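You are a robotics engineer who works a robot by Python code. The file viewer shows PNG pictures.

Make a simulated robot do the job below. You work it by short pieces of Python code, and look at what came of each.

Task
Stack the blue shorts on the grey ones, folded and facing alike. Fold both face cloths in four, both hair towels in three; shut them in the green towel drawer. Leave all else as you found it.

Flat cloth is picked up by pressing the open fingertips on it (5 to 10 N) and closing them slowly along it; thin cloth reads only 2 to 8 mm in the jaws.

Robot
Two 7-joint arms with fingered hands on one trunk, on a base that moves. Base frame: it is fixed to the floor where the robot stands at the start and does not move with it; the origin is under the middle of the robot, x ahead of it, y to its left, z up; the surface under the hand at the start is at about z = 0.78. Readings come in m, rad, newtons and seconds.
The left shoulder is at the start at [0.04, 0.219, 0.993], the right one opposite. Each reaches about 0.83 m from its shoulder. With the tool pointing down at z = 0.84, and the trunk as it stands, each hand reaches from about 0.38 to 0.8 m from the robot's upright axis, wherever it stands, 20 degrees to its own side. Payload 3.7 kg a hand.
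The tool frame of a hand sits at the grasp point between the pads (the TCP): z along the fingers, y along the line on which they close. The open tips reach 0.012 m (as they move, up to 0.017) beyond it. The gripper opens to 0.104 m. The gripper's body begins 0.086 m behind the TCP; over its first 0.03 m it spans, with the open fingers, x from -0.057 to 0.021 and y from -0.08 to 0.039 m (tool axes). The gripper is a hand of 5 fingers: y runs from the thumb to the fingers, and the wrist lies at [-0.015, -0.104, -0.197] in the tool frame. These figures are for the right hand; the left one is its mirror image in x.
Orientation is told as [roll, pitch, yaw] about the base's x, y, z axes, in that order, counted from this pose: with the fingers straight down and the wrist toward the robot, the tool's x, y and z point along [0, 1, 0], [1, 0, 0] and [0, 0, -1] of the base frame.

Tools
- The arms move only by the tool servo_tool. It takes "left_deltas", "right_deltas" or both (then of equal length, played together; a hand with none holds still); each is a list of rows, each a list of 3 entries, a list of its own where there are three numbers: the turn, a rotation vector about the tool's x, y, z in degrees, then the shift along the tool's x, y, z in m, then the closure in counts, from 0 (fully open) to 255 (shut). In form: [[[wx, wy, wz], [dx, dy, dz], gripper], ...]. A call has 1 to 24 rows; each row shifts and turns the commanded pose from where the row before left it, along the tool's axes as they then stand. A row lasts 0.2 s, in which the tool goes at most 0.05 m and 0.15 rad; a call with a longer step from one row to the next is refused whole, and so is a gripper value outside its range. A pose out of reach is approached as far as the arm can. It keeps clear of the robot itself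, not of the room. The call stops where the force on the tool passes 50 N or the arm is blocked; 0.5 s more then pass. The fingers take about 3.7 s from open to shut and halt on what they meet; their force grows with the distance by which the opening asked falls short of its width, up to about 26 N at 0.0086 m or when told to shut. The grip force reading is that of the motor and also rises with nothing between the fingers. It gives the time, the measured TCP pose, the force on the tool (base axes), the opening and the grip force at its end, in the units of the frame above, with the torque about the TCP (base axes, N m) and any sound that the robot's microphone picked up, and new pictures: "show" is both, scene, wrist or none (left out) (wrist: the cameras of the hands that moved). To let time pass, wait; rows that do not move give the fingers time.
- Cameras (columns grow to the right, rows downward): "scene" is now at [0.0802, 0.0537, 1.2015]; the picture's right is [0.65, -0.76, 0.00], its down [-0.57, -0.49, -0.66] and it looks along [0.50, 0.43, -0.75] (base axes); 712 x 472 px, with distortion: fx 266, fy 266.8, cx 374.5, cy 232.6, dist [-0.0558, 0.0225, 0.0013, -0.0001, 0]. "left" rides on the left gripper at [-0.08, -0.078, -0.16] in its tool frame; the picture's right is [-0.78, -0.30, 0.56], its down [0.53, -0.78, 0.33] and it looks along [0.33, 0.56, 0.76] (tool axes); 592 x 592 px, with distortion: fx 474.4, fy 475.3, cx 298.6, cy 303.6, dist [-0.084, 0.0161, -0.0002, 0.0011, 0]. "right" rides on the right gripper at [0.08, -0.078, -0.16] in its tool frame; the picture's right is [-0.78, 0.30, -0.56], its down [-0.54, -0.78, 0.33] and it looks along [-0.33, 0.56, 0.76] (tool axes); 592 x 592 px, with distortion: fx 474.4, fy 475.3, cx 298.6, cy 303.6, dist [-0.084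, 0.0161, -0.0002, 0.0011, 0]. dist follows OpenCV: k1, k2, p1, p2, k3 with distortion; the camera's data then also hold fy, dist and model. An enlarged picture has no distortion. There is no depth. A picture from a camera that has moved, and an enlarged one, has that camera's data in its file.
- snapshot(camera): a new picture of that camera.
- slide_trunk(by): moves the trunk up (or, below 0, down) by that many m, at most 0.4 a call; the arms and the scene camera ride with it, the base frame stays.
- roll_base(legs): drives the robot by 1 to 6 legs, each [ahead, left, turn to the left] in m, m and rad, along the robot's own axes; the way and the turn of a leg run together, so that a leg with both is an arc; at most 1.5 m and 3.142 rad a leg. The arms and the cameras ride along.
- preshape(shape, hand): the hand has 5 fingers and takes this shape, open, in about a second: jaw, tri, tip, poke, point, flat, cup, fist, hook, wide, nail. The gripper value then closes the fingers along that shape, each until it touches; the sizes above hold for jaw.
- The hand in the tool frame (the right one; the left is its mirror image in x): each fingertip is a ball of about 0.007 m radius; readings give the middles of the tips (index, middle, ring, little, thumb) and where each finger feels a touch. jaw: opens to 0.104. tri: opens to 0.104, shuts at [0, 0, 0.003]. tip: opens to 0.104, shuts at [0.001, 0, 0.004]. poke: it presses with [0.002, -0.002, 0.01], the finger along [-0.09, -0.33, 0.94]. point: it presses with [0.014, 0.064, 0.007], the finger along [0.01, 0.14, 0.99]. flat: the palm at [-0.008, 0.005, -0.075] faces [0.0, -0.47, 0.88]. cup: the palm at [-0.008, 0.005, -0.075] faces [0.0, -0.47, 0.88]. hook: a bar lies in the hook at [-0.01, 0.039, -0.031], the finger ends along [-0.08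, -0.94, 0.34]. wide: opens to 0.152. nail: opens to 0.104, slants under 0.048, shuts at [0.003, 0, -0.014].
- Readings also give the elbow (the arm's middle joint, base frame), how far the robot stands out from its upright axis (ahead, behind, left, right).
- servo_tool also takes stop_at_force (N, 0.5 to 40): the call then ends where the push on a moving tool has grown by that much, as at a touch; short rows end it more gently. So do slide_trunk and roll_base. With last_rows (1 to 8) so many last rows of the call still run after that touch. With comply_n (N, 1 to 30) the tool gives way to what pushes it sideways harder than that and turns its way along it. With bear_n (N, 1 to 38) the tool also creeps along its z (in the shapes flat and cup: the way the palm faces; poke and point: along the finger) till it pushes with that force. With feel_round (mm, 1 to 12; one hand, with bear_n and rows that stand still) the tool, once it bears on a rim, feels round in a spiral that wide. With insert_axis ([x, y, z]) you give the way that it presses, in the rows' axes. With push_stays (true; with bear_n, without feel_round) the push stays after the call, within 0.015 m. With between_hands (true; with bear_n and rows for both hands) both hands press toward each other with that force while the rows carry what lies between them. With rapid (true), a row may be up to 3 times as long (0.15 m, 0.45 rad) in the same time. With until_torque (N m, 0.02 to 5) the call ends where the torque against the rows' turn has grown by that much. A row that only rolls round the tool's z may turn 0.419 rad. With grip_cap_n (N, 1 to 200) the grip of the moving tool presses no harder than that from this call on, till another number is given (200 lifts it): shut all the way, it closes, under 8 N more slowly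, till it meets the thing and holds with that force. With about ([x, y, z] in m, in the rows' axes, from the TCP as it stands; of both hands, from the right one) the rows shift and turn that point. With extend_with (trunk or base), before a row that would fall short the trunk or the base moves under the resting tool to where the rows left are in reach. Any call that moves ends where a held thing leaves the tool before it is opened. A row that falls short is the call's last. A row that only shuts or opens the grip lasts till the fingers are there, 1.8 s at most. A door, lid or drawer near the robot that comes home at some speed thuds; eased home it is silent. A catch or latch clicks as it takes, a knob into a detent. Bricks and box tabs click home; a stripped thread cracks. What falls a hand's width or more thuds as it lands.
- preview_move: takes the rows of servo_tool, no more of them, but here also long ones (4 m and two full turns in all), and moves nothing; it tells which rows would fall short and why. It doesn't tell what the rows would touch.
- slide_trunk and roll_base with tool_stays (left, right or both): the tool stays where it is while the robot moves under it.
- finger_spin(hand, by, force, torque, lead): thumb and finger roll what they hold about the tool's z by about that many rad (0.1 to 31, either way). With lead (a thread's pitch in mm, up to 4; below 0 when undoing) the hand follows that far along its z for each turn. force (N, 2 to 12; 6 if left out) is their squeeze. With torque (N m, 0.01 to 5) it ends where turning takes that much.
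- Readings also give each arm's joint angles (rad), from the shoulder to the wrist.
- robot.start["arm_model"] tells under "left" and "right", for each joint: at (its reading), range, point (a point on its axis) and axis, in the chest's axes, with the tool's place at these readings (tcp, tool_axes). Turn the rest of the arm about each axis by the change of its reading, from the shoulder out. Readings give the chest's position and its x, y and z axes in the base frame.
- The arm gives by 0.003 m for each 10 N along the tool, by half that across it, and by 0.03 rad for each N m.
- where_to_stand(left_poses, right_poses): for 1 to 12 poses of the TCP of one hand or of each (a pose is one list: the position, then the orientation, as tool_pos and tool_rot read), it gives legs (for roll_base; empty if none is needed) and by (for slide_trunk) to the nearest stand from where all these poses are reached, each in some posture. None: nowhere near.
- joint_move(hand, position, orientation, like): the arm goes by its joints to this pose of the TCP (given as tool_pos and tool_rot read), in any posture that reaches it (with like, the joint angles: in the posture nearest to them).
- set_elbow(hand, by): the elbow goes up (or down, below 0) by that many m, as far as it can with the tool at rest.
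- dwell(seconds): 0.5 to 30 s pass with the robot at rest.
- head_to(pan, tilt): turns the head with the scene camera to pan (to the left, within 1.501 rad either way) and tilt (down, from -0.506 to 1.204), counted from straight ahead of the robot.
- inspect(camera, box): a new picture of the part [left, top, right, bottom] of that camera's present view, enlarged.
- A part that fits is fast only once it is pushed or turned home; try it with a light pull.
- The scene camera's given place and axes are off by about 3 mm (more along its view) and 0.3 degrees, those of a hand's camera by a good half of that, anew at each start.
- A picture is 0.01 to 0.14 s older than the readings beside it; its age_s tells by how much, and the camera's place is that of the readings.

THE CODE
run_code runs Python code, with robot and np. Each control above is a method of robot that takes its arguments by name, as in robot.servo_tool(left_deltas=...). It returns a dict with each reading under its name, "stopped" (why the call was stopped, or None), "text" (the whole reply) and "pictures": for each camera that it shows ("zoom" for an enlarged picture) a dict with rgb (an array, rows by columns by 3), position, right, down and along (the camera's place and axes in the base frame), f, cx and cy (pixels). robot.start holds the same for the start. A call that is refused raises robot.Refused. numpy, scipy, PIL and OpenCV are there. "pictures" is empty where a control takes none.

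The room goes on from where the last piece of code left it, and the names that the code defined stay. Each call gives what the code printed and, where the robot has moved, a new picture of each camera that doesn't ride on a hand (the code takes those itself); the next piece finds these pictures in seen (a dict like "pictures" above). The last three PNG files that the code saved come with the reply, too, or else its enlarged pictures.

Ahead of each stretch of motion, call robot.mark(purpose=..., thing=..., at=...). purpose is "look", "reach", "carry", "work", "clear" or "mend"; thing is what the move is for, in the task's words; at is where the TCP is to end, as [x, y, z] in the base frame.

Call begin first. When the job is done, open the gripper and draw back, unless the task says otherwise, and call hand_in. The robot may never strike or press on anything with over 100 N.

Request:
begin()

```text
The code runs in /workdir/runs/start0.
clock: 0.0
left_tool_pos: [0.3918, 0.4451, 0.9009]
left_tool_rot: [-0.007, 0.004, 0.004]
left_wrist_force: [0.0, 0.0, 0.0]
left_torque: [0.0, 0.0, 0.0]
left_grip_width: 0.1035
left_grasp_force: 0.0
left_shape: jaw
left_fingertips: [[-0.0062, 0.0583, 0.0028], [0.0114, 0.0588, 0.004], [0.0278, 0.0589, -0.0001], [0.0437, 0.0572, -0.0191], [0.0002, -0.0594, 0.0024]]
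left_joint angles: [0.052, 1.326, 0.534, 2.014, 1.358, -1.593, 0.316]
left_elbow: [0.061, 0.5292, 0.927]
right_tool_pos: [0.4633, 0.031, 0.8397]
right_tool_rot: [0.0, 0.01, 0.002]
right_wrist_force: [0.0, 0.0, 0.0]
right_torque: [0.0, 0.0, 0.0]
right_grip_width: 0.1037
right_grasp_force: 0.0
right_shape: jaw
right_fingertips: [[0.0059, 0.0574, 0.003], [-0.0105, 0.0592, 0.0039], [-0.0278, 0.0589, -0.0001], [-0.0433, 0.0573, -0.0187], [-0.0004, -0.0592, 0.0019]]
right_joint angles: [1.564, 0.243, -1.414, 1.855, -2.178, 1.716, -1.627]
right_elbow: [0.353, -0.2761, 0.994]
trunk travel left (down, up): [-0.23, 0.241]
robot x, y, heading: [0.0016, -0.0009, -0.002]
stands out: [0.54, 0.43, 0.6, 0.33]
chest position: [0.0007, 0.0022, 0.9928]
chest axes: [[1.0, 0.0, -0.0008], [0.0, 1.0, -0.0021], [0.0008, 0.0021, 1.0]]
head pan, tilt: [0.714, 0.85]
at 0 s; pictures: scene
```

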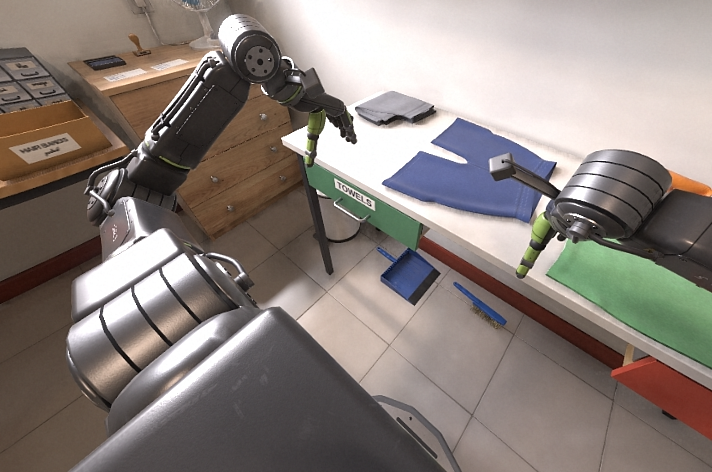

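```python
print(robot.start.keys())
for k,v in robot.start.items():
    if k not in('pictures','text'): print(k,v)
p=robot.start['pictures']['scene']
print({k:(v if k!='rgb' else v.shape) for k,v in p.items()})
r=robot.inspect(camera='scene',box=[340,70,580,240])
print(r['text'])
```

```text
dict_keys(['stopped', 'text', 'clock', 'left_tool_pos', 'left_tool_rot', 'left_wrist_force', 'left_torque', 'left_grip_width', 'left_grasp_force', 'left_shape', 'left_fingertips', 'left_joint angles', 'left_elbow', 'right_tool_pos', 'right_tool_rot', 'right_wrist_force', 'right_torque', 'right_grip_width', 'right_grasp_force', 'right_shape', 'right_fingertips', 'right_joint angles', 'right_elbow', 'trunk travel left (down, up)', 'robot x, y, heading', 'stands out', 'chest position', 'chest axes', 'head pan, tilt', 'pictures', 'arm_model'])
stopped None
clock 0.0
left_tool_pos [0.3918, 0.4451, 0.9009]
left_tool_rot [-0.007, 0.004, 0.004]
left_wrist_force [0.0, 0.0, 0.0]
left_torque [0.0, 0.0, 0.0]
left_grip_width 0.1035
left_grasp_force 0.0
left_shape jaw
left_fingertips [[-0.0062, 0.0583, 0.0028], [0.0114, 0.0588, 0.004], [0.0278, 0.0589, -0.0001], [0.0437, 0.0572, -0.0191], [0.0002, -0.0594, 0.0024]]
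left_joint angles [0.052, 1.326, 0.534, 2.014, 1.358, -1.593, 0.316]
left_elbow [0.061, 0.5292, 0.927]
right_tool_pos [0.4633, 0.031, 0.8397]
right_tool_rot [0.0, 0.01, 0.002]
right_wrist_force [0.0, 0.0, 0.0]
right_torque [0.0, 0.0, 0.0]
right_grip_width 0.1037
right_grasp_force 0.0
right_shape jaw
right_fingertips [[0.0059, 0.0574, 0.003], [-0.0105, 0.0592, 0.0039], [-0.0278, 0.0589, -0.0001], [-0.0433, 0.0573, -0.0187], [-0.0004, -0.0592, 0.0019]]
right_joint angles [1.564, 0.243, -1.414, 1.855, -2.178, 1.716, -1.627]
right_elbow [0.353, -0.2761, 0.994]
trunk travel left (down, up) [-0.23, 0.241]
robot x, y, heading [0.0016, -0.0009, -0.002]
stands out [0.54, 0.43, 0.6, 0.33]
chest position [0.0007, 0.0022, 0.9928]
chest axes [[1.0, 0.0, -0.0008], [0.0, 1.0, -0.0021], [0.0008, 0.0021, 1.0]]
head pan, tilt [0.714, 0.85]
arm_model {'left': {'at': [0.05184, 1.32645, 0.53372, 2.01411, 1.35874, -1.59366, 0.31556], 'range': [[-1.15192, 2.96706], [-0.40143, 2.56563], [-2.56563, 2.56563], [0.03491, 2.51327], [-2.86234, 2.86234], [-2.00713, 2.00713], [-3.00197, 3.00197]], 'point': [[0.0392, 0.1486, 0.0009], [0.0392, 0.2171, 0.0011], [0.0404, 0.3095, -0.0217], [0.0599, 0.5275, -0.0642], [0.1373, 0.5174, -0.0087], [0.2862, 0.4564, 0.1087], [0.3192, 0.4564, 0.0647]], 'axis': [[0.0, -1.0, -0.0021], [0.9986, -0.0001, 0.0526], [-0.0127, -0.9708, 0.2396], [0.552, -0.2066, -0.8078], [-0.7477, 0.3062, -0.5892], [-0.2446, -0.9519, -0.1843], [-0.6001, -0.0006, 0.7999]], 'slides': [False, False, False, False, False, False, False], 'tcp': [0.3903, 0.4414, -0.0888], 'tool_axes': [[-0.0038, 1.0, -0.0021], [1.0, 0.0038, -0.0021], [-0.0021, -0.0021, -1.0]]}, 'right': {'at': [1.56312, 0.24295, -1.41319, 1.85528, -2.17817, 1.71496, -1.627], 'range': [[-1.15192, 2.96706], [-0.40143, 2.56563], [-2.56563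, 2.56563], [0.03491, 2.51327], [-2.86234, 2.86234], [-2.00713, 2.00713], [-3.00197, 3.00197]], 'point': [[0.0392, -0.1527, 0.0003], [0.0392, -0.2212, 0.0002], [0.1315, -0.2441, -0.0005], [0.3518, -0.2783, 0.001], [0.3677, -0.185, 0.0161], [0.3591, 0.0115, 0.0466], [0.3919, 0.0118, 0.0024]], 'axis': [[0.0, -1.0, -0.0021], [-0.0069, 0.0021, -1.0], [0.9706, -0.2405, -0.0072], [-0.0309, -0.1543, 0.9875], [-0.0433, 0.9873, 0.1529], [-0.8023, 0.0568, -0.5942], [0.5954, 0.005, -0.8034]], 'slides': [False, False, False, False, False, False, False], 'tcp': [0.4619, 0.0276, -0.1514], 'tool_axes': [[-0.0025, 1.0, 0.0044], [1.0, 0.0025, -0.008], [-0.008, 0.0044, -1.0]]}}
{'position': array([0.0802, 0.0537, 1.2015]), 'right': array([ 0.6545, -0.756 ,  0.001 ]), 'down': array([-0.5681, -0.4927, -0.6592]), 'along': array([ 0.4988,  0.4309, -0.752 ]), 'f': 266.0, 'cx': 374.5, 'cy': 232.6, 'fy': 266.8, 'dist': array([-0.0558,  0.0225,  0.0013, -0.0001,  0.    ]), 'model': 'radial', 'age_s': 0.022, 'rgb': (472, 712, 3)}
2.70 times; it has an f, cx and cy of its own
at 0 s; pictures: 002_zoom.png
```

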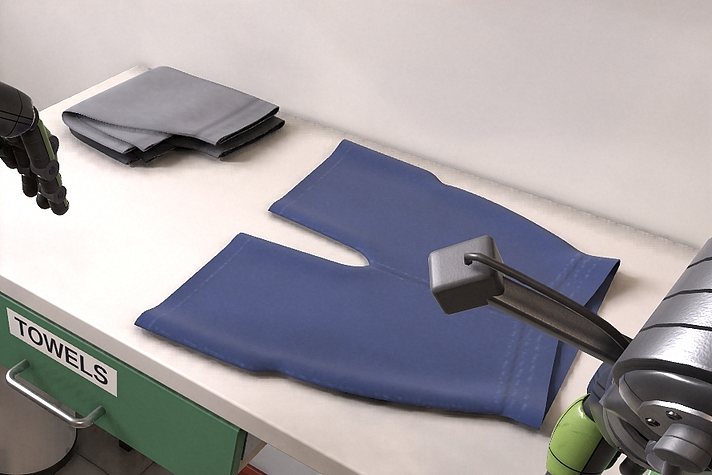

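```python
from PIL import Image
import cv2
pics={}
pics['s0']=robot.start['pictures']['scene']
r=robot.inspect(camera='scene',box=[345,75,455,148]); pics['grey0']=r['pictures']['zoom']
Image.fromarray(pics['grey0']['rgb']).save('grey0.png')
robot.mark(purpose='look',thing='face cloths and hair towels',at=[0.4633,0.031,0.8397])
r=robot.head_to(pan=-0.5,tilt=0.75); pics['s1']=r['pictures']['scene']
print(r['text'])
```

```text
clock: 1.8
left_tool_pos: [0.3918, 0.4452, 0.9011]
left_tool_rot: [-0.007, 0.006, 0.004]
left_wrist_force: [0.0, -0.1, 0.0]
left_torque: [0.02, 0.0, 0.01]
left_grip_width: 0.1035
left_grasp_force: 0.0
left_shape: jaw
left_fingertips: [[-0.0062, 0.0583, 0.0028], [0.0114, 0.0588, 0.004], [0.0278, 0.0589, -0.0001], [0.0437, 0.0572, -0.0191], [0.0002, -0.0594, 0.0024]]
left_joint angles: [0.052, 1.328, 0.532, 2.012, 1.361, -1.593, 0.316]
left_elbow: [0.061, 0.529, 0.928]
right_tool_pos: [0.4633, 0.0313, 0.8397]
right_tool_rot: [0.0, 0.01, 0.002]
right_wrist_force: [0.0, -0.1, 0.0]
right_torque: [0.02, 0.0, 0.01]
right_grip_width: 0.1037
right_grasp_force: 0.1
right_shape: jaw
right_fingertips: [[0.0059, 0.0574, 0.003], [-0.0105, 0.0592, 0.0039], [-0.0278, 0.0589, -0.0001], [-0.0433, 0.0573, -0.0187], [-0.0004, -0.0592, 0.0019]]
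right_joint angles: [1.564, 0.241, -1.414, 1.854, -2.178, 1.716, -1.628]
right_elbow: [0.353, -0.2761, 0.994]
trunk travel left (down, up): [-0.23, 0.241]
robot x, y, heading: [0.0016, -0.0009, -0.002]
stands out: [0.54, 0.43, 0.6, 0.33]
chest position: [0.0007, 0.0021, 0.9928]
chest axes: [[1.0, 0.0, -0.0008], [0.0, 1.0, -0.002], [0.0008, 0.002, 1.0]]
head pan, tilt: [-0.497, 0.749]
at 2 s; pictures: scene, grey0.png
```

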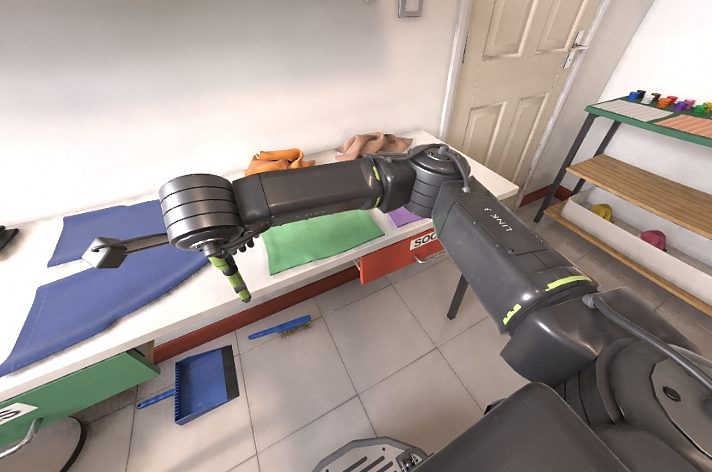

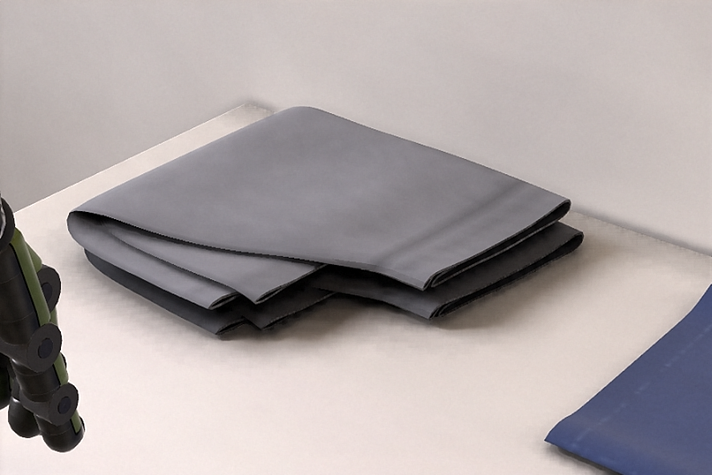

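```python
r=robot.inspect(camera='scene',box=[230,110,450,290]); pics['z1']=r['pictures']['zoom']
Image.fromarray(pics['z1']['rgb']).save('a.png')
r=robot.snapshot(camera='left'); pics['l0']=r['pictures']['left']; Image.fromarray(pics['l0']['rgb']).save('b.png')
r=robot.snapshot(camera='right'); pics['r0']=r['pictures']['right']; Image.fromarray(pics['r0']['rgb']).save('c.png')
for k in ['s1','l0','r0']:
    print({a:(v if a!='rgb' else v.shape) for a,v in pics[k].items()})
```

```text
{'position': array([ 0.0939, -0.0372,  1.2097]), 'right': array([-0.4777, -0.8785,  0.0022]), 'down': array([-0.5988,  0.3237, -0.7326]), 'along': array([ 0.6429, -0.3512, -0.6807]), 'f': 266.0, 'cx': 374.5, 'cy': 232.6, 'fy': 266.8, 'dist': array([-0.0558,  0.0225,  0.0013, -0.0001,  0.    ]), 'model': 'radial', 'age_s': 0.034, 'rgb': (472, 712, 3)}
{'position': array([0.3151, 0.3656, 1.0616]), 'right': array([-0.2973, -0.7805, -0.55  ]), 'down': array([-0.78  ,  0.5308, -0.3315]), 'along': array([ 0.5506,  0.3304, -0.7665]), 'f': 474.4, 'cx': 298.6, 'cy': 303.6, 'fy': 475.3, 'dist': array([-0.084 ,  0.0161, -0.0002,  0.0011,  0.    ]), 'model': 'radial', 'age_s': 0.04, 'rgb': (592, 592, 3)}
{'position': array([0.3868, 0.1118, 1.0004]), 'right': array([ 0.3033, -0.7759,  0.5533]), 'down': array([-0.7802, -0.5355, -0.3233]), 'along': array([ 0.5471, -0.3336, -0.7677]), 'f': 474.4, 'cx': 298.6, 'cy': 303.6, 'fy': 475.3, 'dist': array([-0.084 ,  0.0161, -0.0002,  0.0011,  0.    ]), 'model': 'radial', 'age_s': 0.036, 'rgb': (592, 592, 3)}
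at 2 s; pictures: a.png, b.png, c.png
```

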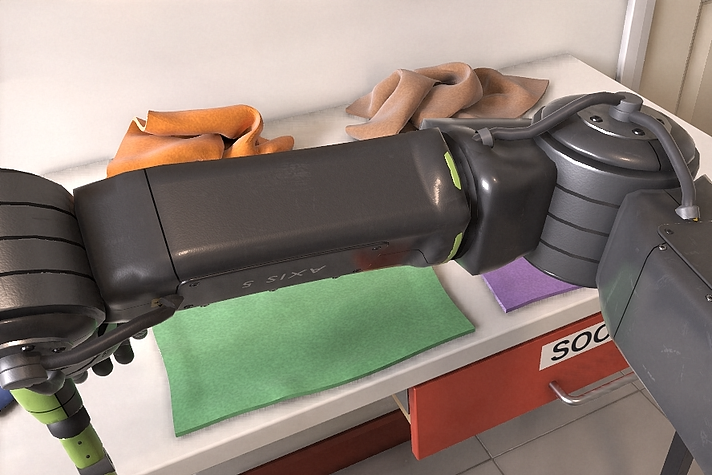

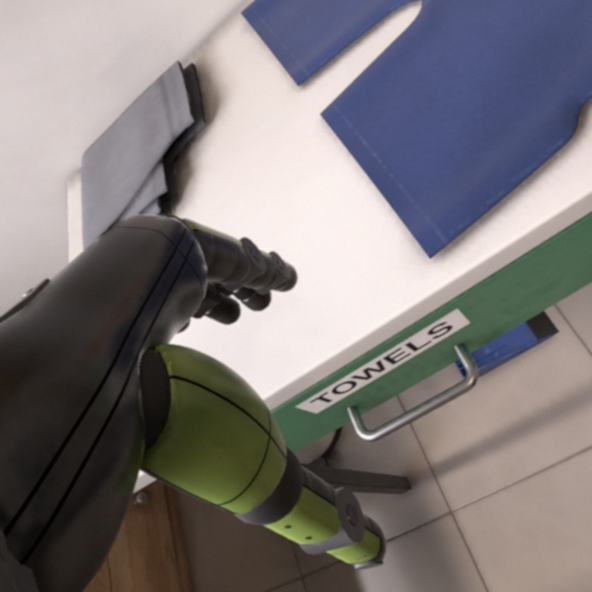

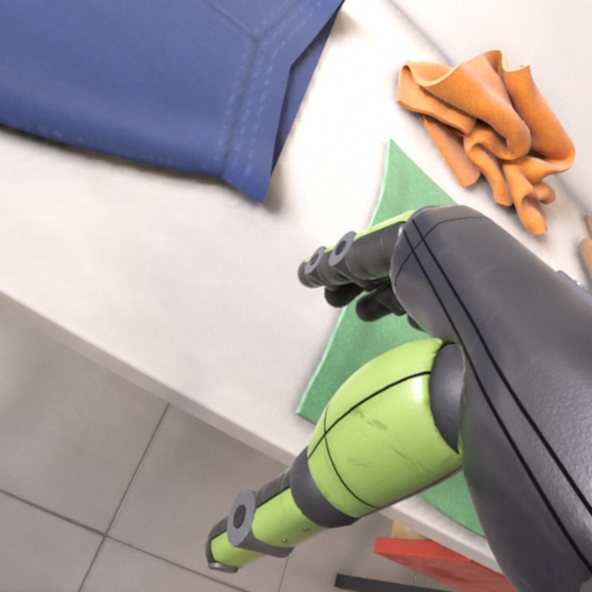

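```python
from PIL import ImageDraw
from scipy.spatial.transform import Rotation as Rot
ZT=0.78
def KD(p):
    K=np.array([[p['f'],0,p['cx']],[0,p.get('fy',p['f']),p['cy']],[0,0,1.]])
    d=np.array(p['dist'],float) if p.get('dist') is not None else np.zeros(5)
    return K,d
def camR(p): return np.array([p['right'],p['down'],p['along']],float)
def ray(p,u,v):
    K,d=KD(p)
    xy=cv2.undistortPointsIter(np.array([[[u,v]]],float),K,d,None,None,(cv2.TERM_CRITERIA_COUNT|cv2.TERM_CRITERIA_EPS,100,1e-9))[0,0]
    w=camR(p).T@np.array([xy[0],xy[1],1.]); return w/np.linalg.norm(w)
def px(p,u,v,z=None):
    z=ZT if z is None else z
    w=ray(p,u,v); o=np.array(p['position'],float); return o+w*(z-o[2])/w[2]
def proj(p,P):
    P=np.atleast_2d(np.array(P,float)); K,d=KD(p)
    c=(P-np.array(p['position']))@camR(p).T
    z=c[:,2]; x=c[:,0]/np.maximum(z,1e-6); y=c[:,1]/np.maximum(z,1e-6)
    r2=x*x+y*y; k=1+d[0]*r2+d[1]*r2**2+d[4]*r2**3
    xd=x*k+2*d[2]*x*y+d[3]*(r2+2*x*x); yd=y*k+d[2]*(r2+2*y*y)+2*d[3]*x*y
    uv=np.stack([K[0,0]*xd+K[0,2],K[1,1]*yd+K[1,2]],1)
    uv[(z<=0.01)|(r2>4)]=-1e4
    return uv
def tri(obs):
    A=np.zeros((3,3));b=np.zeros(3)
    for p,u,v in obs:
        w=ray(p,u,v);M=np.eye(3)-np.outer(w,w);A+=M;b+=M@np.array(p['position'])
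    X=np.linalg.solve(A,b)
    return X,[float(np.linalg.norm(np.cross(X-np.array(p['position']),ray(p,u,v)))) for p,u,v in obs]
def ortho(p,x0,x1,y0,y1,z=None,s=1000,grid=0.05,name=None,marks=()):
    # picture: up = +x, left = +y
    z=ZT if z is None else z
    H=int(round((x1-x0)*s));W=int(round((y1-y0)*s))
    X,Y=np.meshgrid(x1-(np.arange(H)+.5)/s,y1-(np.arange(W)+.5)/s,indexing='ij')
    uv=proj(p,np.stack([X.ravel(),Y.ravel(),np.full(X.size,z)],1)).astype(np.float32)
    im=cv2.remap(np.ascontiguousarray(p['rgb']),uv[:,0].reshape(H,W),uv[:,1].reshape(H,W),cv2.INTER_CUBIC)
    I=Image.fromarray(im);D=ImageDraw.Draw(I,'RGBA')
    if grid:
        for x in np.arange(np.ceil(x0/grid)*grid,x1,grid):
            r=(x1-x)*s;D.line([(0,r),(W,r)],fill=(0,160,255,70));D.text((2,r-10),'%.2f'%x,fill=(255,0,0,255))
        for y in np.arange(np.ceil(y0/grid)*grid,y1,grid):
            c=(y1-y)*s;D.line([(c,0),(c,H)],fill=(0,160,255,70));D.text((c+2,2),'%.2f'%y,fill=(255,0,0,255))
    for m in marks:
        c=(y1-m[1])*s;r=(x1-m[0])*s;D.ellipse([c-3,r-3,c+3,r+3],outline=(255,0,0,255))
    if name:I.save(name)
    return I
def sv(p,name): Image.fromarray(p['rgb']).save(name)
ortho(pics['s0'],0.3,1.0,-0.3,0.9,name='a.png')
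ortho(pics['s1'],0.3,1.0,-1.1,0.4,name='b.png',s=800)
ortho(pics['l0'],0.3,1.0,0.1,0.9,name='c.png')
```

```text
at 2 s; pictures: a.png, b.png, c.png
```

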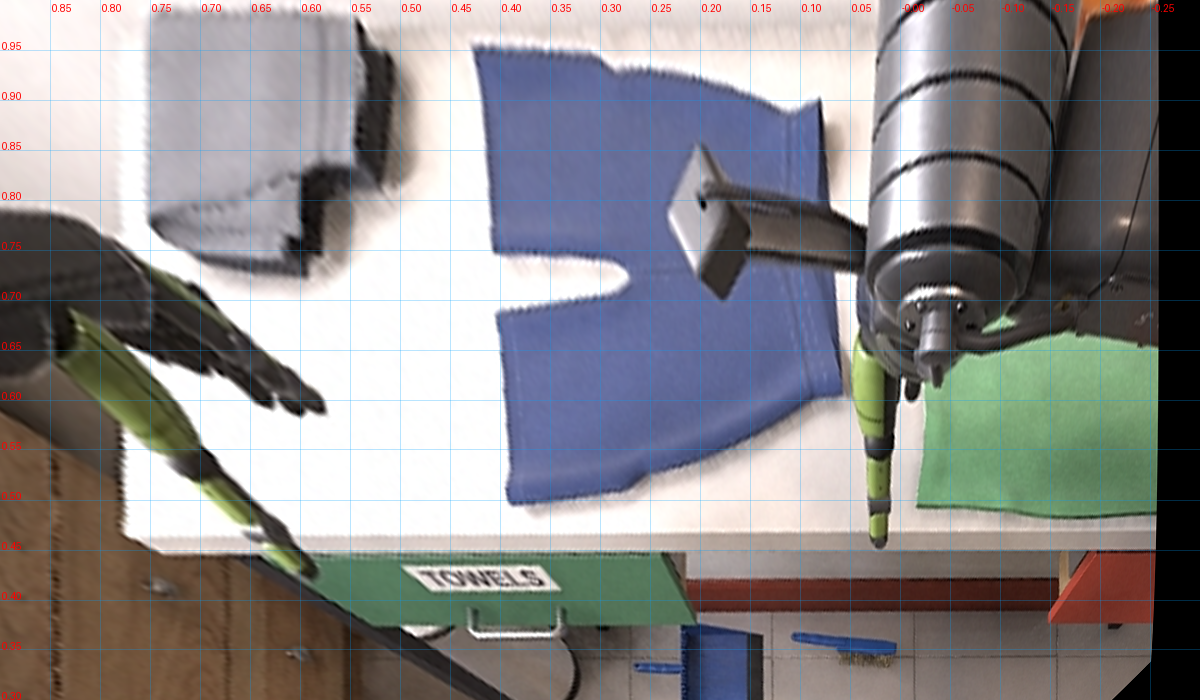

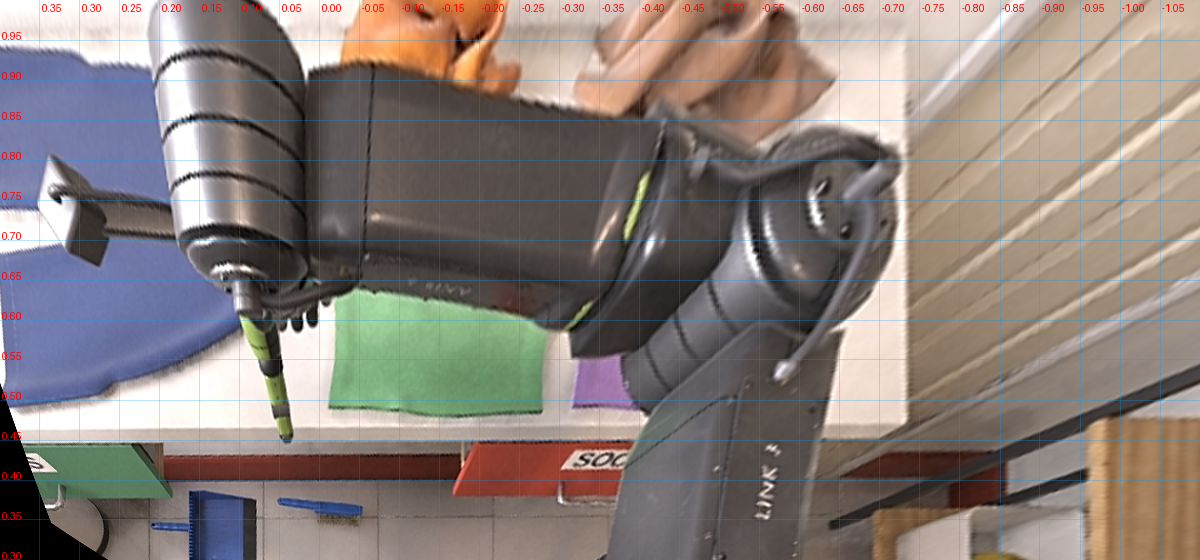

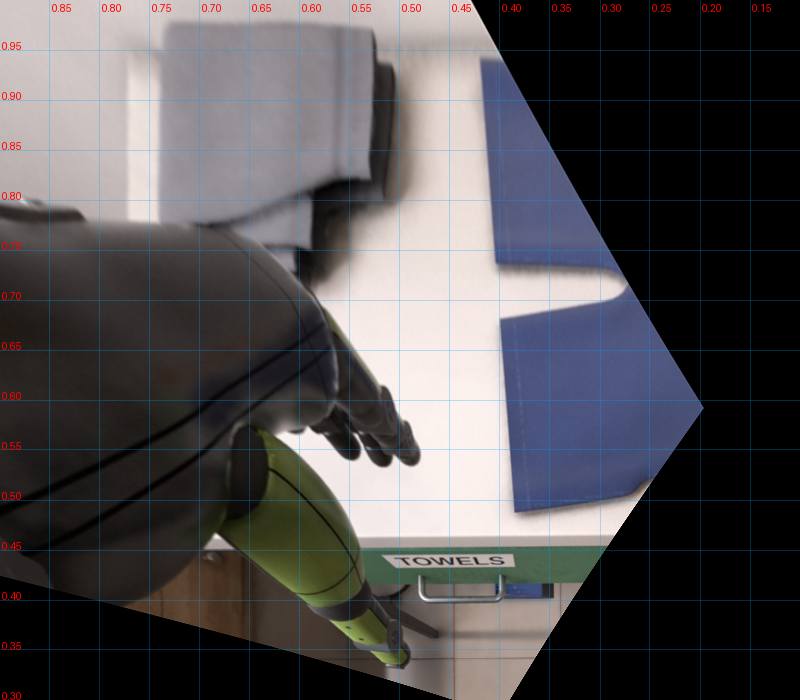

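```python
r=robot.inspect(camera='scene',box=[560,60,712,270]); sv(r['pictures']['zoom'],'a.png')
r=robot.inspect(camera='scene',box=[310,115,430,195]); sv(r['pictures']['zoom'],'b.png')
r=robot.inspect(camera='right',box=[372,30,592,250]); sv(r['pictures']['zoom'],'c.png'); pics['rz0']=r['pictures']['zoom']
```

```text
at 2 s; pictures: a.png, b.png, c.png
```

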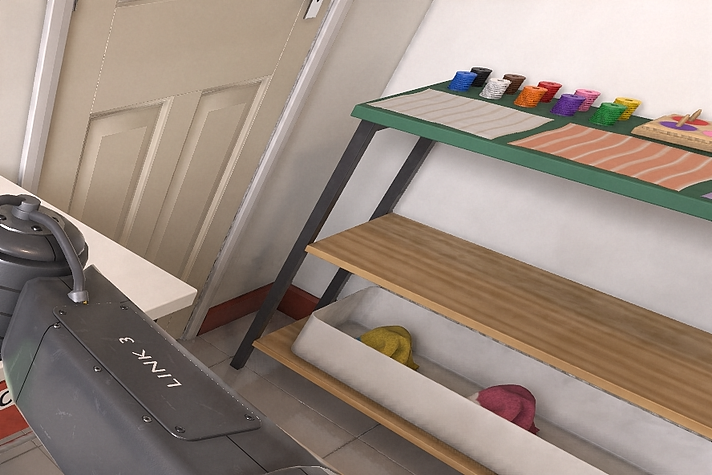

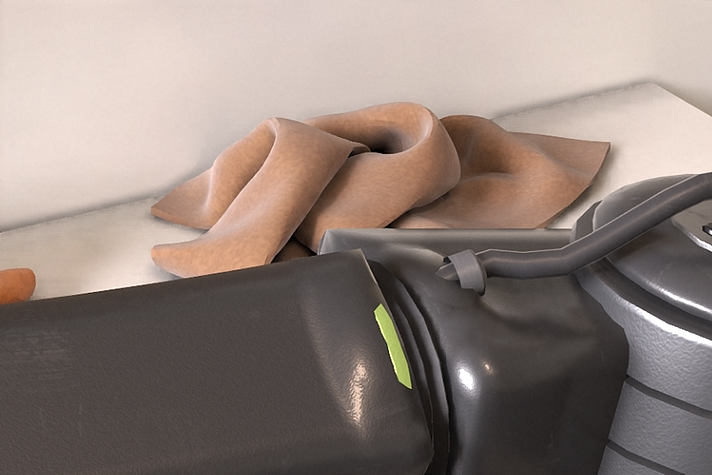

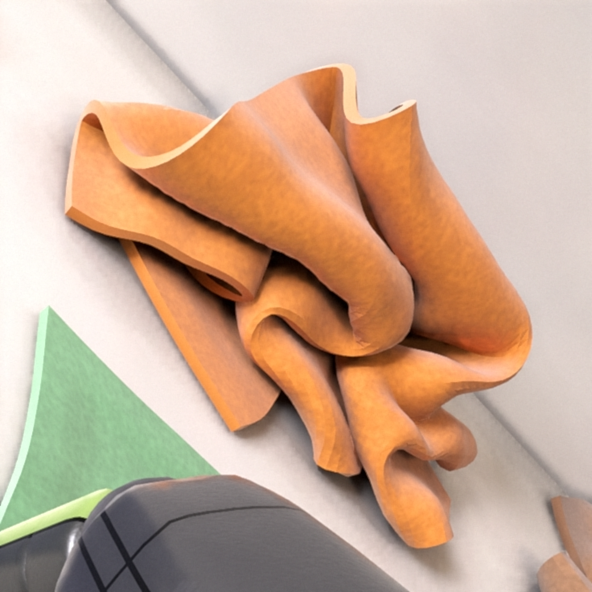

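```python
r=robot.inspect(camera='left',box=[50,40,250,240]); pics['lz0']=r['pictures']['zoom']; sv(pics['lz0'],'a.png')
r=robot.inspect(camera='right',box=[100,0,360,260]); pics['rz1']=r['pictures']['zoom']; sv(pics['rz1'],'b.png')
r=robot.inspect(camera='left',box=[270,240,510,480]); pics['lz1']=r['pictures']['zoom']; sv(pics['lz1'],'c.png')
s0,l0,r0=pics['s0'],pics['l0'],pics['r0']
print('near hem outer',tri([(s0,382.5,183.5),(l0,430,257)]))
print('near hem inner',tri([(s0,420,151),(l0,321,113)]))
print('far hem inner',tri([(s0,431,143),(l0,299,85)]))
print('far hem outer',tri([(s0,457.5,117),(l0,242,13)]))
print('waist near',tri([(s0,529,222),(r0,263,203)]))
print('green nl',tri([(s0,546,275),(r0,296,413)]))
```

```text
near hem outer (array([0.48796577, 0.38328831, 0.78536541]), [0.0030336115952064144, 0.003033611595206459])
near hem inner (array([0.6785262 , 0.39838773, 0.78287041]), [0.0011774769190897707, 0.0011774769190896692])
far hem inner (array([0.74679329, 0.40378402, 0.77572396]), [0.0021322912397800007, 0.002132291239779953])
far hem outer (array([0.93356595, 0.41830267, 0.78575047]), [0.003862253514717943, 0.0038622535147175992])
waist near (array([0.59097222, 0.0604613 , 0.78819934]), [0.006457721498573146, 0.0064577214985730835])
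green nl (array([ 0.48722206, -0.01359555,  0.7781434 ]), [0.006367446153424337, 0.0063674461534243415])
at 2 s; pictures: a.png, b.png, c.png
```

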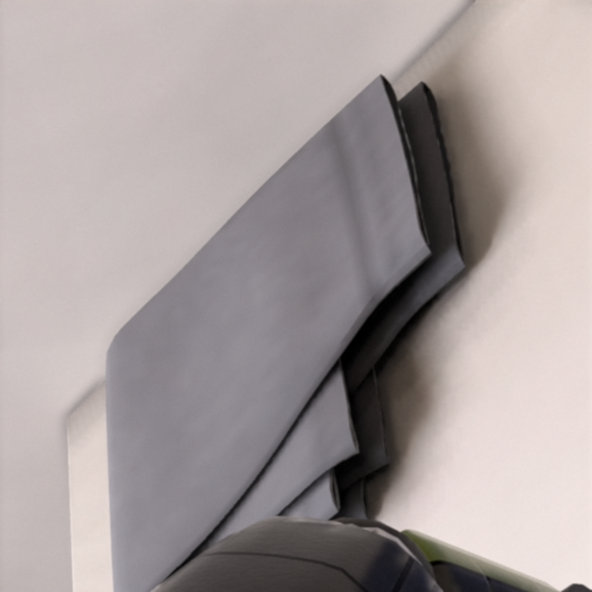

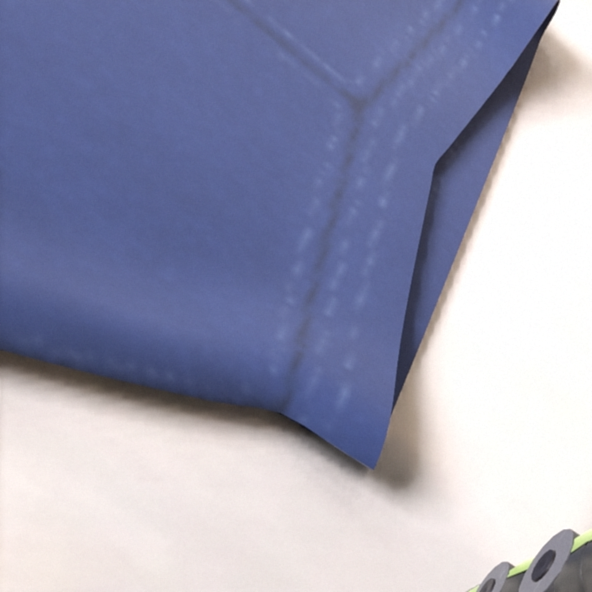

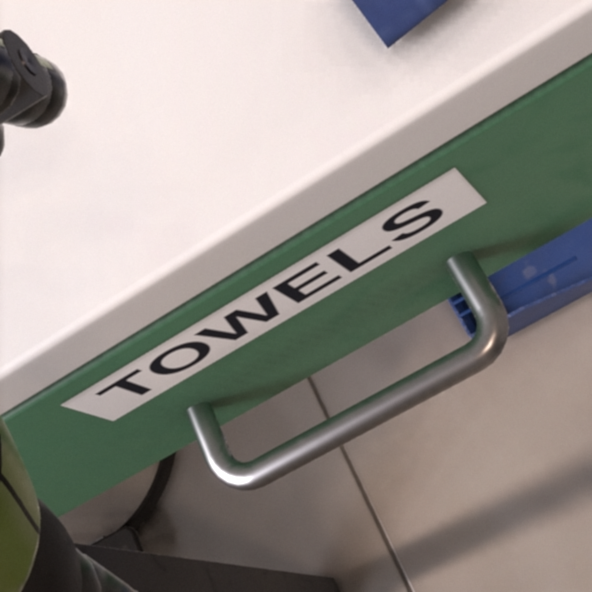

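```python
g,lz=pics['grey0'],pics['lz0']
np.set_printoptions(precision=3,suppress=True)
print('waist far',tri([(g,570,200),(lz,381,75)]))
print('waist near',tri([(g,423,291),(lz,429,252)]))
print('dark waist far',tri([(g,583,233),(lz,423,83)]))
print('dark waist near',tri([(g,428,319),(lz,465,265)]))
print('hem1',tri([(g,255,304),(lz,359,452)]))
print('hem2',tri([(g,211,308),(lz,336,513)]))
print('fold far',tri([(g,300,107),(lz,112,340)]))
print('table corner',tri([(g,243,103),(lz,67,420)]))
for n,(u,v) in dict(foldnear=(72,211),foldnear2=(67,225)).items():
    print(n,[px(g,u,v,z) for z in (0.80,0.81,0.82)])
r=robot.snapshot(camera='scene')
z0=cv2.resize(s0['rgb'][150:260,290:440],None,fx=6,fy=6,interpolation=cv2.INTER_CUBIC); Image.fromarray(z0).save('a.png')
print(robot.start['arm_model'].keys())
```

```text
waist far (array([0.947, 0.521, 0.792]), [0.0029408523671770022, 0.0029408523671771536])
waist near (array([0.812, 0.526, 0.788]), [0.002002684855026497, 0.002002684855026807])
dark waist far (array([0.948, 0.51 , 0.777]), [0.00321945338723494, 0.0032194533872345016])
dark waist near (array([0.808, 0.519, 0.776]), [0.002489220919533841, 0.0024892209195340586])
hem1 (array([0.739, 0.582, 0.79 ]), [0.0027810372620942943, 0.0027810372620943103])
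hem2 (array([0.73 , 0.605, 0.783]), [0.0035128232947438773, 0.0035128232947440594])
fold far (array([0.943, 0.714, 0.796]), [0.002615195121502006, 0.0026151951215022395])
table corner (array([0.999, 0.804, 0.76 ]), [0.003343902026934655, 0.003343902026934791])
foldnear [array([0.745, 0.717, 0.8  ]), array([0.728, 0.7  , 0.81 ]), array([0.712, 0.683, 0.82 ])]
foldnear2 [array([0.73 , 0.706, 0.8  ]), array([0.714, 0.69 , 0.81 ]), array([0.698, 0.674, 0.82 ])]
dict_keys(['left', 'right'])
at 2 s; pictures: a.png
```

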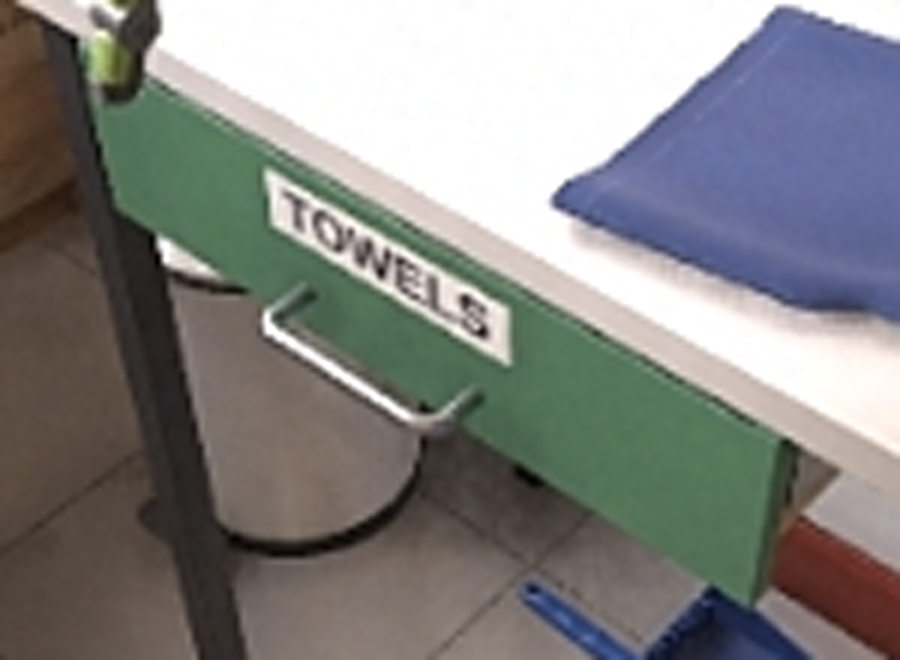

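```python
s1=pics['s1']; lz1=pics['lz1']
print('handle L',tri([(s0,334.7,203.7),(lz1,232,478)]))
print('handle R',tri([(s0,361.3,220.3),(lz1,495,340)]))
print('post L',tri([(s0,290+308/6,150+292/6),(lz1,200,408)]))
print('post R',tri([(s0,290+472/6,150+395/6),(lz1,461,258)]))
print('dustpan',px(s0,413,304,0),px(s0,379,249,0),'brush',px(s0,505,323,0),'leg',px(s0,329,274,0),'bin',px(s0,345,241,0))
for z in (0.15,0.25,0.35): print('base',px(s1,370,437,z),px(s1,315,470,z),px(s1,425,450,z), px(s0,380,397,z),px(s0,458,470,z))
R0=np.array([[0,1,0],[1,0,0],[0,0,-1.]]).T
def rpy2R(a): return Rot.from_euler('xyz',a).as_matrix()@R0
def R2rpy(R): return Rot.from_matrix(R@R0.T).as_euler('xyz')
AM=robot.start['arm_model']
def fk(h,q,full=False):
    m=AM[h];R=np.eye(3);t=np.zeros(3);pts=[];axs=[]
    for i in range(7):
        a=np.array(m['axis'][i]);a=a/np.linalg.norm(a);p=np.array(m['point'][i])
        pts.append(R@p+t);axs.append(R@a)
        Ri=Rot.from_rotvec(a*(q[i]-m['at'][i])).as_matrix()
        t=R@(p-Ri@p)+t;R=R@Ri
    P=R@np.array(m['tcp'])+t;Rt=R@np.array(m['tool_axes']).T
    return (P,Rt,np.array(pts),np.array(axs)) if full else (P,Rt)
def ik(h,P,R,q0,it=80):
    q=np.array(q0,float);rg=np.array(AM[h]['range'])
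    for _ in range(it):
        p,Rt,pts,axs=fk(h,q,True)
        e=np.r_[P-p,0.3*Rot.from_matrix(R@Rt.T).as_rotvec()]
        if np.linalg.norm(e)<2e-4:break
        J=np.vstack([np.cross(axs,p-pts).T,0.3*axs.T])
        dq=J.T@np.linalg.solve(J@J.T+1e-3*np.eye(6),e)
        q=np.clip(q+np.clip(dq,-.25,.25),rg[:,0]+.03,rg[:,1]-.03)
    return q,np.linalg.norm(e)
print(robot.preview_move(right_deltas=[[[0,0,90],[0,0.1,0],0]])['text'])
print(robot.preview_move(right_deltas=[[[0,0,0],[0,0.3,0.05],0]],left_deltas=[[[0,0,0],[-0.2,0.38,0.11],0]]))
```

```text
handle L (array([0.435, 0.516, 0.677]), [0.002066804208763111, 0.0020668042087631762])
handle R (array([0.435, 0.411, 0.678]), [0.002646555453875344, 0.002646555453875475])
post L (array([0.464, 0.518, 0.675]), [0.0018939652839249854, 0.0018939652839249977])
post R (array([0.465, 0.408, 0.675]), [0.0008902859058347684, 0.0008902859058346887])
dustpan [0.651 0.298 0.   ] [0.8   0.642 0.   ] brush [ 0.854 -0.089  0.   ] leg [0.499 0.734 0.   ] bin [0.715 0.83  0.   ]
base [ 0.247 -0.107  0.15 ] [0.254 0.078 0.15 ] [ 0.134 -0.244  0.15 ] [0.222 0.15  0.15 ] [ 0.228 -0.152  0.15 ]
base [ 0.233 -0.1    0.25 ] [0.239 0.068 0.25 ] [ 0.13  -0.224  0.25 ] [0.208 0.141 0.25 ] [ 0.214 -0.133  0.25 ]
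base [ 0.218 -0.094  0.35 ] [0.224 0.057 0.35 ] [ 0.126 -0.205  0.35 ] [0.195 0.132 0.35 ] [ 0.2   -0.113  0.35 ]
right hand would fall short: row 1 (row 1: joint 2, 6 at its end (1 is at the shoulder); short by 0.008 m and 0.105 rad; no clear posture reaches the last pose from here; it does with the base 0.1 m ahead and 0.0 to the left; it does with the tool turned by [0.524, 0.0, 0.0] rad about the base axes; with extend_with the robot looks for a place from which the rows are in reach)
right fingertips at the last pose, as now bent (base frame): [[0.569, -0.027, 0.837], [0.552, -0.029, 0.836], [0.535, -0.029, 0.84], [0.52, -0.027, 0.859], [0.562, 0.089, 0.838]]
{'stopped': None, 'text': 'left hand would fall short: row 1 (row 1: the arm is stretched; short by 0.022 m and 0.0 rad; no clear posture reaches the last pose from here; it does with the base 0.1 m ahead and 0.0 to the left; it does with the tool turned by [0.367, -0.367, 0.0] rad about the base axes; with extend_with the robot looks for a place from which the rows are in reach)\nright hand would fall short: row 1 (row 1: the arm is stretched; short by 0.056 m and 0.0 rad; no clear posture reaches the last pose from here; it does with the base 0.2 m ahead and 0.0 to the left; with extend_with the robot looks for a place from which the rows are in reach)\nleft fingertips at the last pose, as now bent (base frame): [[0.83, 0.239, 0.789], [0.83, 0.256, 0.788], [0.831, 0.273, 0.792], [0.828, 0.288, 0.811], [0.713, 0.245, 0.79]]\nright fingertips at the last pose, as now bent (base frame): [[0.82, 0.037, 0.785], [0.821, 0.02, 0.784], [0.821, 0.003, 0.788], [0.819, -0.012, 0.807], [0.703, 0.031, 0.787]]', 'left hand would fall short': 'row 1 (row 1: the arm is stretched; short by 0.022 m and 0.0 rad; no clear posture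 reaches the last pose from here; it does with the base 0.1 m ahead and 0.0 to the left; it does with the tool turned by [0.367, -0.367, 0.0] rad about the base axes; with extend_with the robot looks for a place from which the rows are in reach)', 'right hand would fall short': 'row 1 (row 1: the arm is stretched; short by 0.056 m and 0.0 rad; no clear posture reaches the last pose from here; it does with the base 0.2 m ahead and 0.0 to the left; with extend_with the robot looks for a place from which the rows are in reach)', 'left fingertips at the last pose, as now bent (base frame)': [[0.83, 0.239, 0.789], [0.83, 0.256, 0.788], [0.831, 0.273, 0.792], [0.828, 0.288, 0.811], [0.713, 0.245, 0.79]], 'right fingertips at the last pose, as now bent (base frame)': [[0.82, 0.037, 0.785], [0.821, 0.02, 0.784], [0.821, 0.003, 0.788], [0.819, -0.012, 0.807], [0.703, 0.031, 0.787]], 'pictures': {}}
at 2 s; pictures: scene
```

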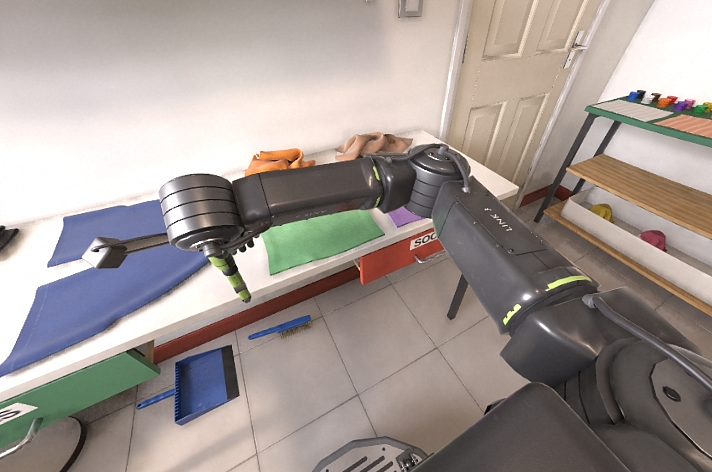

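```python
print('chest foot',px(s0,205,237,0),px(s0,296,183,0))
for z in (0.6,0.7,0.8): print('side table',px(s0,130,152,z),px(s0,0,200,z))
def T(*a): return [float(x) for x in a]
for pit in (0,-0.3,-0.6):
  for yw in (0,0.4):
    L=[T(0.905,0.385,0.79,0,0,0),T(0.72,0.38,0.97,0,pit/2,-yw/2),T(0.52,0.36,0.80,0,pit,-yw)]
    Rr=[T(0.86,0.11,0.79,0,0,0),T(0.73,0.10,0.91,0,pit/2,yw/2),T(0.61,0.09,0.80,0,pit,yw)]
    print(pit,yw,robot.where_to_stand(left_poses=L,right_poses=Rr)['text'])
```

```text
chest foot [0.181 1.492 0.   ] [0.865 1.483 0.   ]
side table [0.14  1.491 0.6  ] [-0.25   1.472  0.6  ]
side table [0.13  1.252 0.7  ] [-0.195  1.236  0.7  ]
side table [0.12  1.013 0.8  ] [-0.14  1.    0.8 ]
0 0 legs: [[0.3, 0.225, 0.0]]
by: -0.2
0 0.4 legs: [[0.375, 0.075, 0.0]]
by: 0.2
-0.3 0 legs: [[0.3, 0.15, 0.0]]
by: 0.2
-0.3 0.4 legs: [[0.3, 0.15, 0.0]]
by: 0.2
-0.6 0 legs: [[0.3, 0.15, 0.0]]
by: 0.2
-0.6 0.4 legs: [[0.3, 0.075, 0.0]]
by: 0.1
at 2 s; pictures: scene
```

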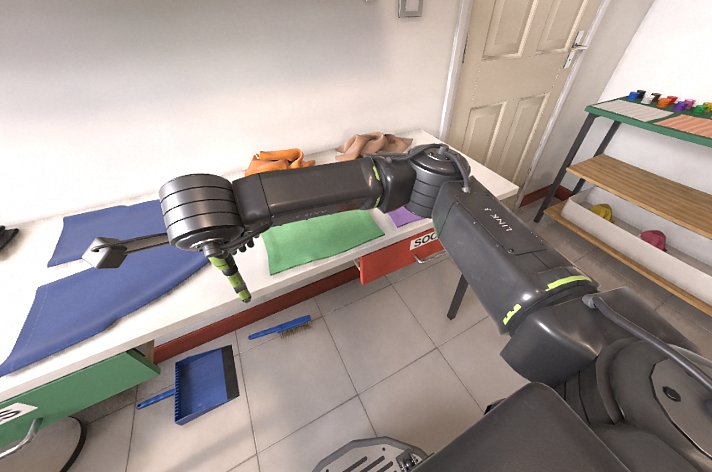

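```python
rng=np.random.default_rng(0)
def best_ik(h,P,R,n=6):
    rg=np.array(AM[h]['range']);best=None
    seeds=[AM[h]['at']]+[np.array(AM['left']['at'])*(np.array([1,1,-1,1,-1,-1,-1]) if h=='right' else 1)]+[rng.uniform(rg[:,0],rg[:,1]) for _ in range(n)]
    for q0 in seeds:
        q,e=ik(h,P,R,q0,60)
        if best is None or e<best[1]:best=(q,e)
        if e<1e-3:break
    return best
for dz in (0,0.1,0.2):
  for yy in (0.15,0.25):
    out=[]
    for x in np.arange(0.25,0.8,0.025):
        q,e=best_ik('left',np.array([x,yy,0.79-0.993-dz]),rpy2R([0,0,0]),2)
        out.append('%.3f%s'%(x,'' if e<2e-3 else 'X'))
    print(dz,yy,' '.join(out))
q,e=best_ik('left',np.array([0.68,0.18,0.79-0.993-0.1]),rpy2R([0,0,0]));print(q,fk('left',q,True)[2])
```

```text
0 0.15 0.250X 0.275X 0.300X 0.325X 0.350X 0.375 0.400 0.425 0.450 0.475 0.500 0.525 0.550 0.575X 0.600X 0.625X 0.650 0.675 0.700 0.725X 0.750X 0.775X
0 0.25 0.250X 0.275X 0.300X 0.325X 0.350X 0.375 0.400 0.425 0.450 0.475 0.500 0.525 0.550 0.575 0.600 0.625 0.650 0.675 0.700X 0.725 0.750 0.775X
0.1 0.15 0.250X 0.275X 0.300X 0.325X 0.350 0.375 0.400 0.425 0.450 0.475 0.500X 0.525 0.550 0.575X 0.600 0.625X 0.650X 0.675 0.700 0.725 0.750X 0.775X
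0.1 0.25 0.250X 0.275X 0.300X 0.325X 0.350 0.375 0.400 0.425 0.450 0.475 0.500 0.525 0.550 0.575 0.600 0.625X 0.650X 0.675 0.700 0.725 0.750X 0.775X
0.2 0.15 0.250 0.275 0.300 0.325 0.350 0.375 0.400 0.425 0.450 0.475 0.500 0.525 0.550 0.575X 0.600 0.625 0.650 0.675X 0.700 0.725X 0.750X 0.775X
0.2 0.25 0.250 0.275 0.300 0.325 0.350 0.375 0.400 0.425 0.450 0.475 0.500 0.525 0.550 0.575 0.600 0.625 0.650 0.675 0.700 0.725X 0.750X 0.775X
[ 0.948 -0.327  0.551  1.056 -0.463 -1.199 -0.298] [[ 0.039  0.149  0.001]
 [ 0.039  0.217  0.001]
 [ 0.112  0.187 -0.052]
 [ 0.296  0.125 -0.162]
 [ 0.39   0.141 -0.155]
 [ 0.575  0.195 -0.106]
 [ 0.609  0.195 -0.15 ]]
at 2 s; pictures: none, as the robot has not moved
```

```python
S={}
def upd(r):
    global S
    S.update({k:v for k,v in r.items() if k not in('pictures',)})
    return r
def show(r=None,hands=('left','right')):
    r=r or S
    print('t',r.get('clock'),'stopped',r.get('stopped'),'base',r.get('robot x, y, heading'),'chest',r.get('chest position'))
    for h in hands:
        if h+'_tool_pos' in r: print(' ',h,r[h+'_tool_pos'],r[h+'_tool_rot'],'F',r[h+'_wrist_force'],'w',r[h+'_grip_width'],'gf',r[h+'_grasp_force'],'q',r[h+'_joint angles'],'el',r[h+'_elbow'])
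    known=('tool_pos','tool_rot','wrist_force','torque','grip_width','grasp_force','shape','fingertips','joint angles','elbow')
    for k,v in r.items():
        if k in('text','pictures','clock','stopped','robot x, y, heading','chest position','chest axes','head pan, tilt','stands out','trunk travel left (down, up)'):continue
        if any(k==h+'_'+n for h in('left','right') for n in known):continue
        print('  *',k,v)
robot.mark(purpose='reach',thing='blue shorts',at=[0.61,0.665,1.07])
r=upd(robot.slide_trunk(by=0.17));show(r)
r=upd(robot.roll_base(legs=[[0.21,0.22,0]]));show(r);print(r['stands out'])
pics['s2']=r['pictures']['scene'];sv(pics['s2'],'a.png')
r=upd(robot.head_to(pan=0.1,tilt=0.95));pics['s3']=r['pictures']['scene']
ortho(pics['s3'],0.35,1.05,-0.5,0.9,name='b.png')
```

```text
t 4.5 stopped None base [0.0016, -0.0009, -0.002] chest [0.0019, 0.0024, 1.1636]
  left [0.3921, 0.4456, 1.0702] [-0.007, 0.006, 0.004] F [0.0, 0.0, 0.0] w 0.1035 gf 0.1 q [0.051, 1.319, 0.538, 2.016, 1.356, -1.597, 0.314] el [0.061, 0.5293, 1.096]
  right [0.4638, 0.0315, 1.0085] [0.0, 0.012, 0.002] F [0.1, -0.3, 0.3] w 0.1037 gf 0.1 q [1.553, 0.243, -1.408, 1.857, -2.185, 1.719, -1.63] el [0.3529, -0.2761, 1.1619]
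t 7.1 stopped None base [0.2115, 0.2167, 0.001] chest [0.214, 0.2185, 1.1635]
  left [0.6044, 0.6607, 1.0709] [-0.007, 0.006, 0.002] F [-0.3, -0.2, 0.2] w 0.1035 gf 0.0 q [0.051, 1.321, 0.538, 2.018, 1.356, -1.599, 0.316] el [0.2731, 0.7451, 1.0971]
  right [0.6758, 0.2466, 1.0094] [-0.002, 0.01, 0.002] F [0.2, -0.2, 0.1] w 0.1037 gf 0.1 q [1.555, 0.243, -1.408, 1.857, -2.185, 1.721, -1.63] el [0.5641, -0.0608, 1.1631]
[0.54, 0.34, 0.6, 0.33]
at 9 s; pictures: scene, a.png, b.png
```

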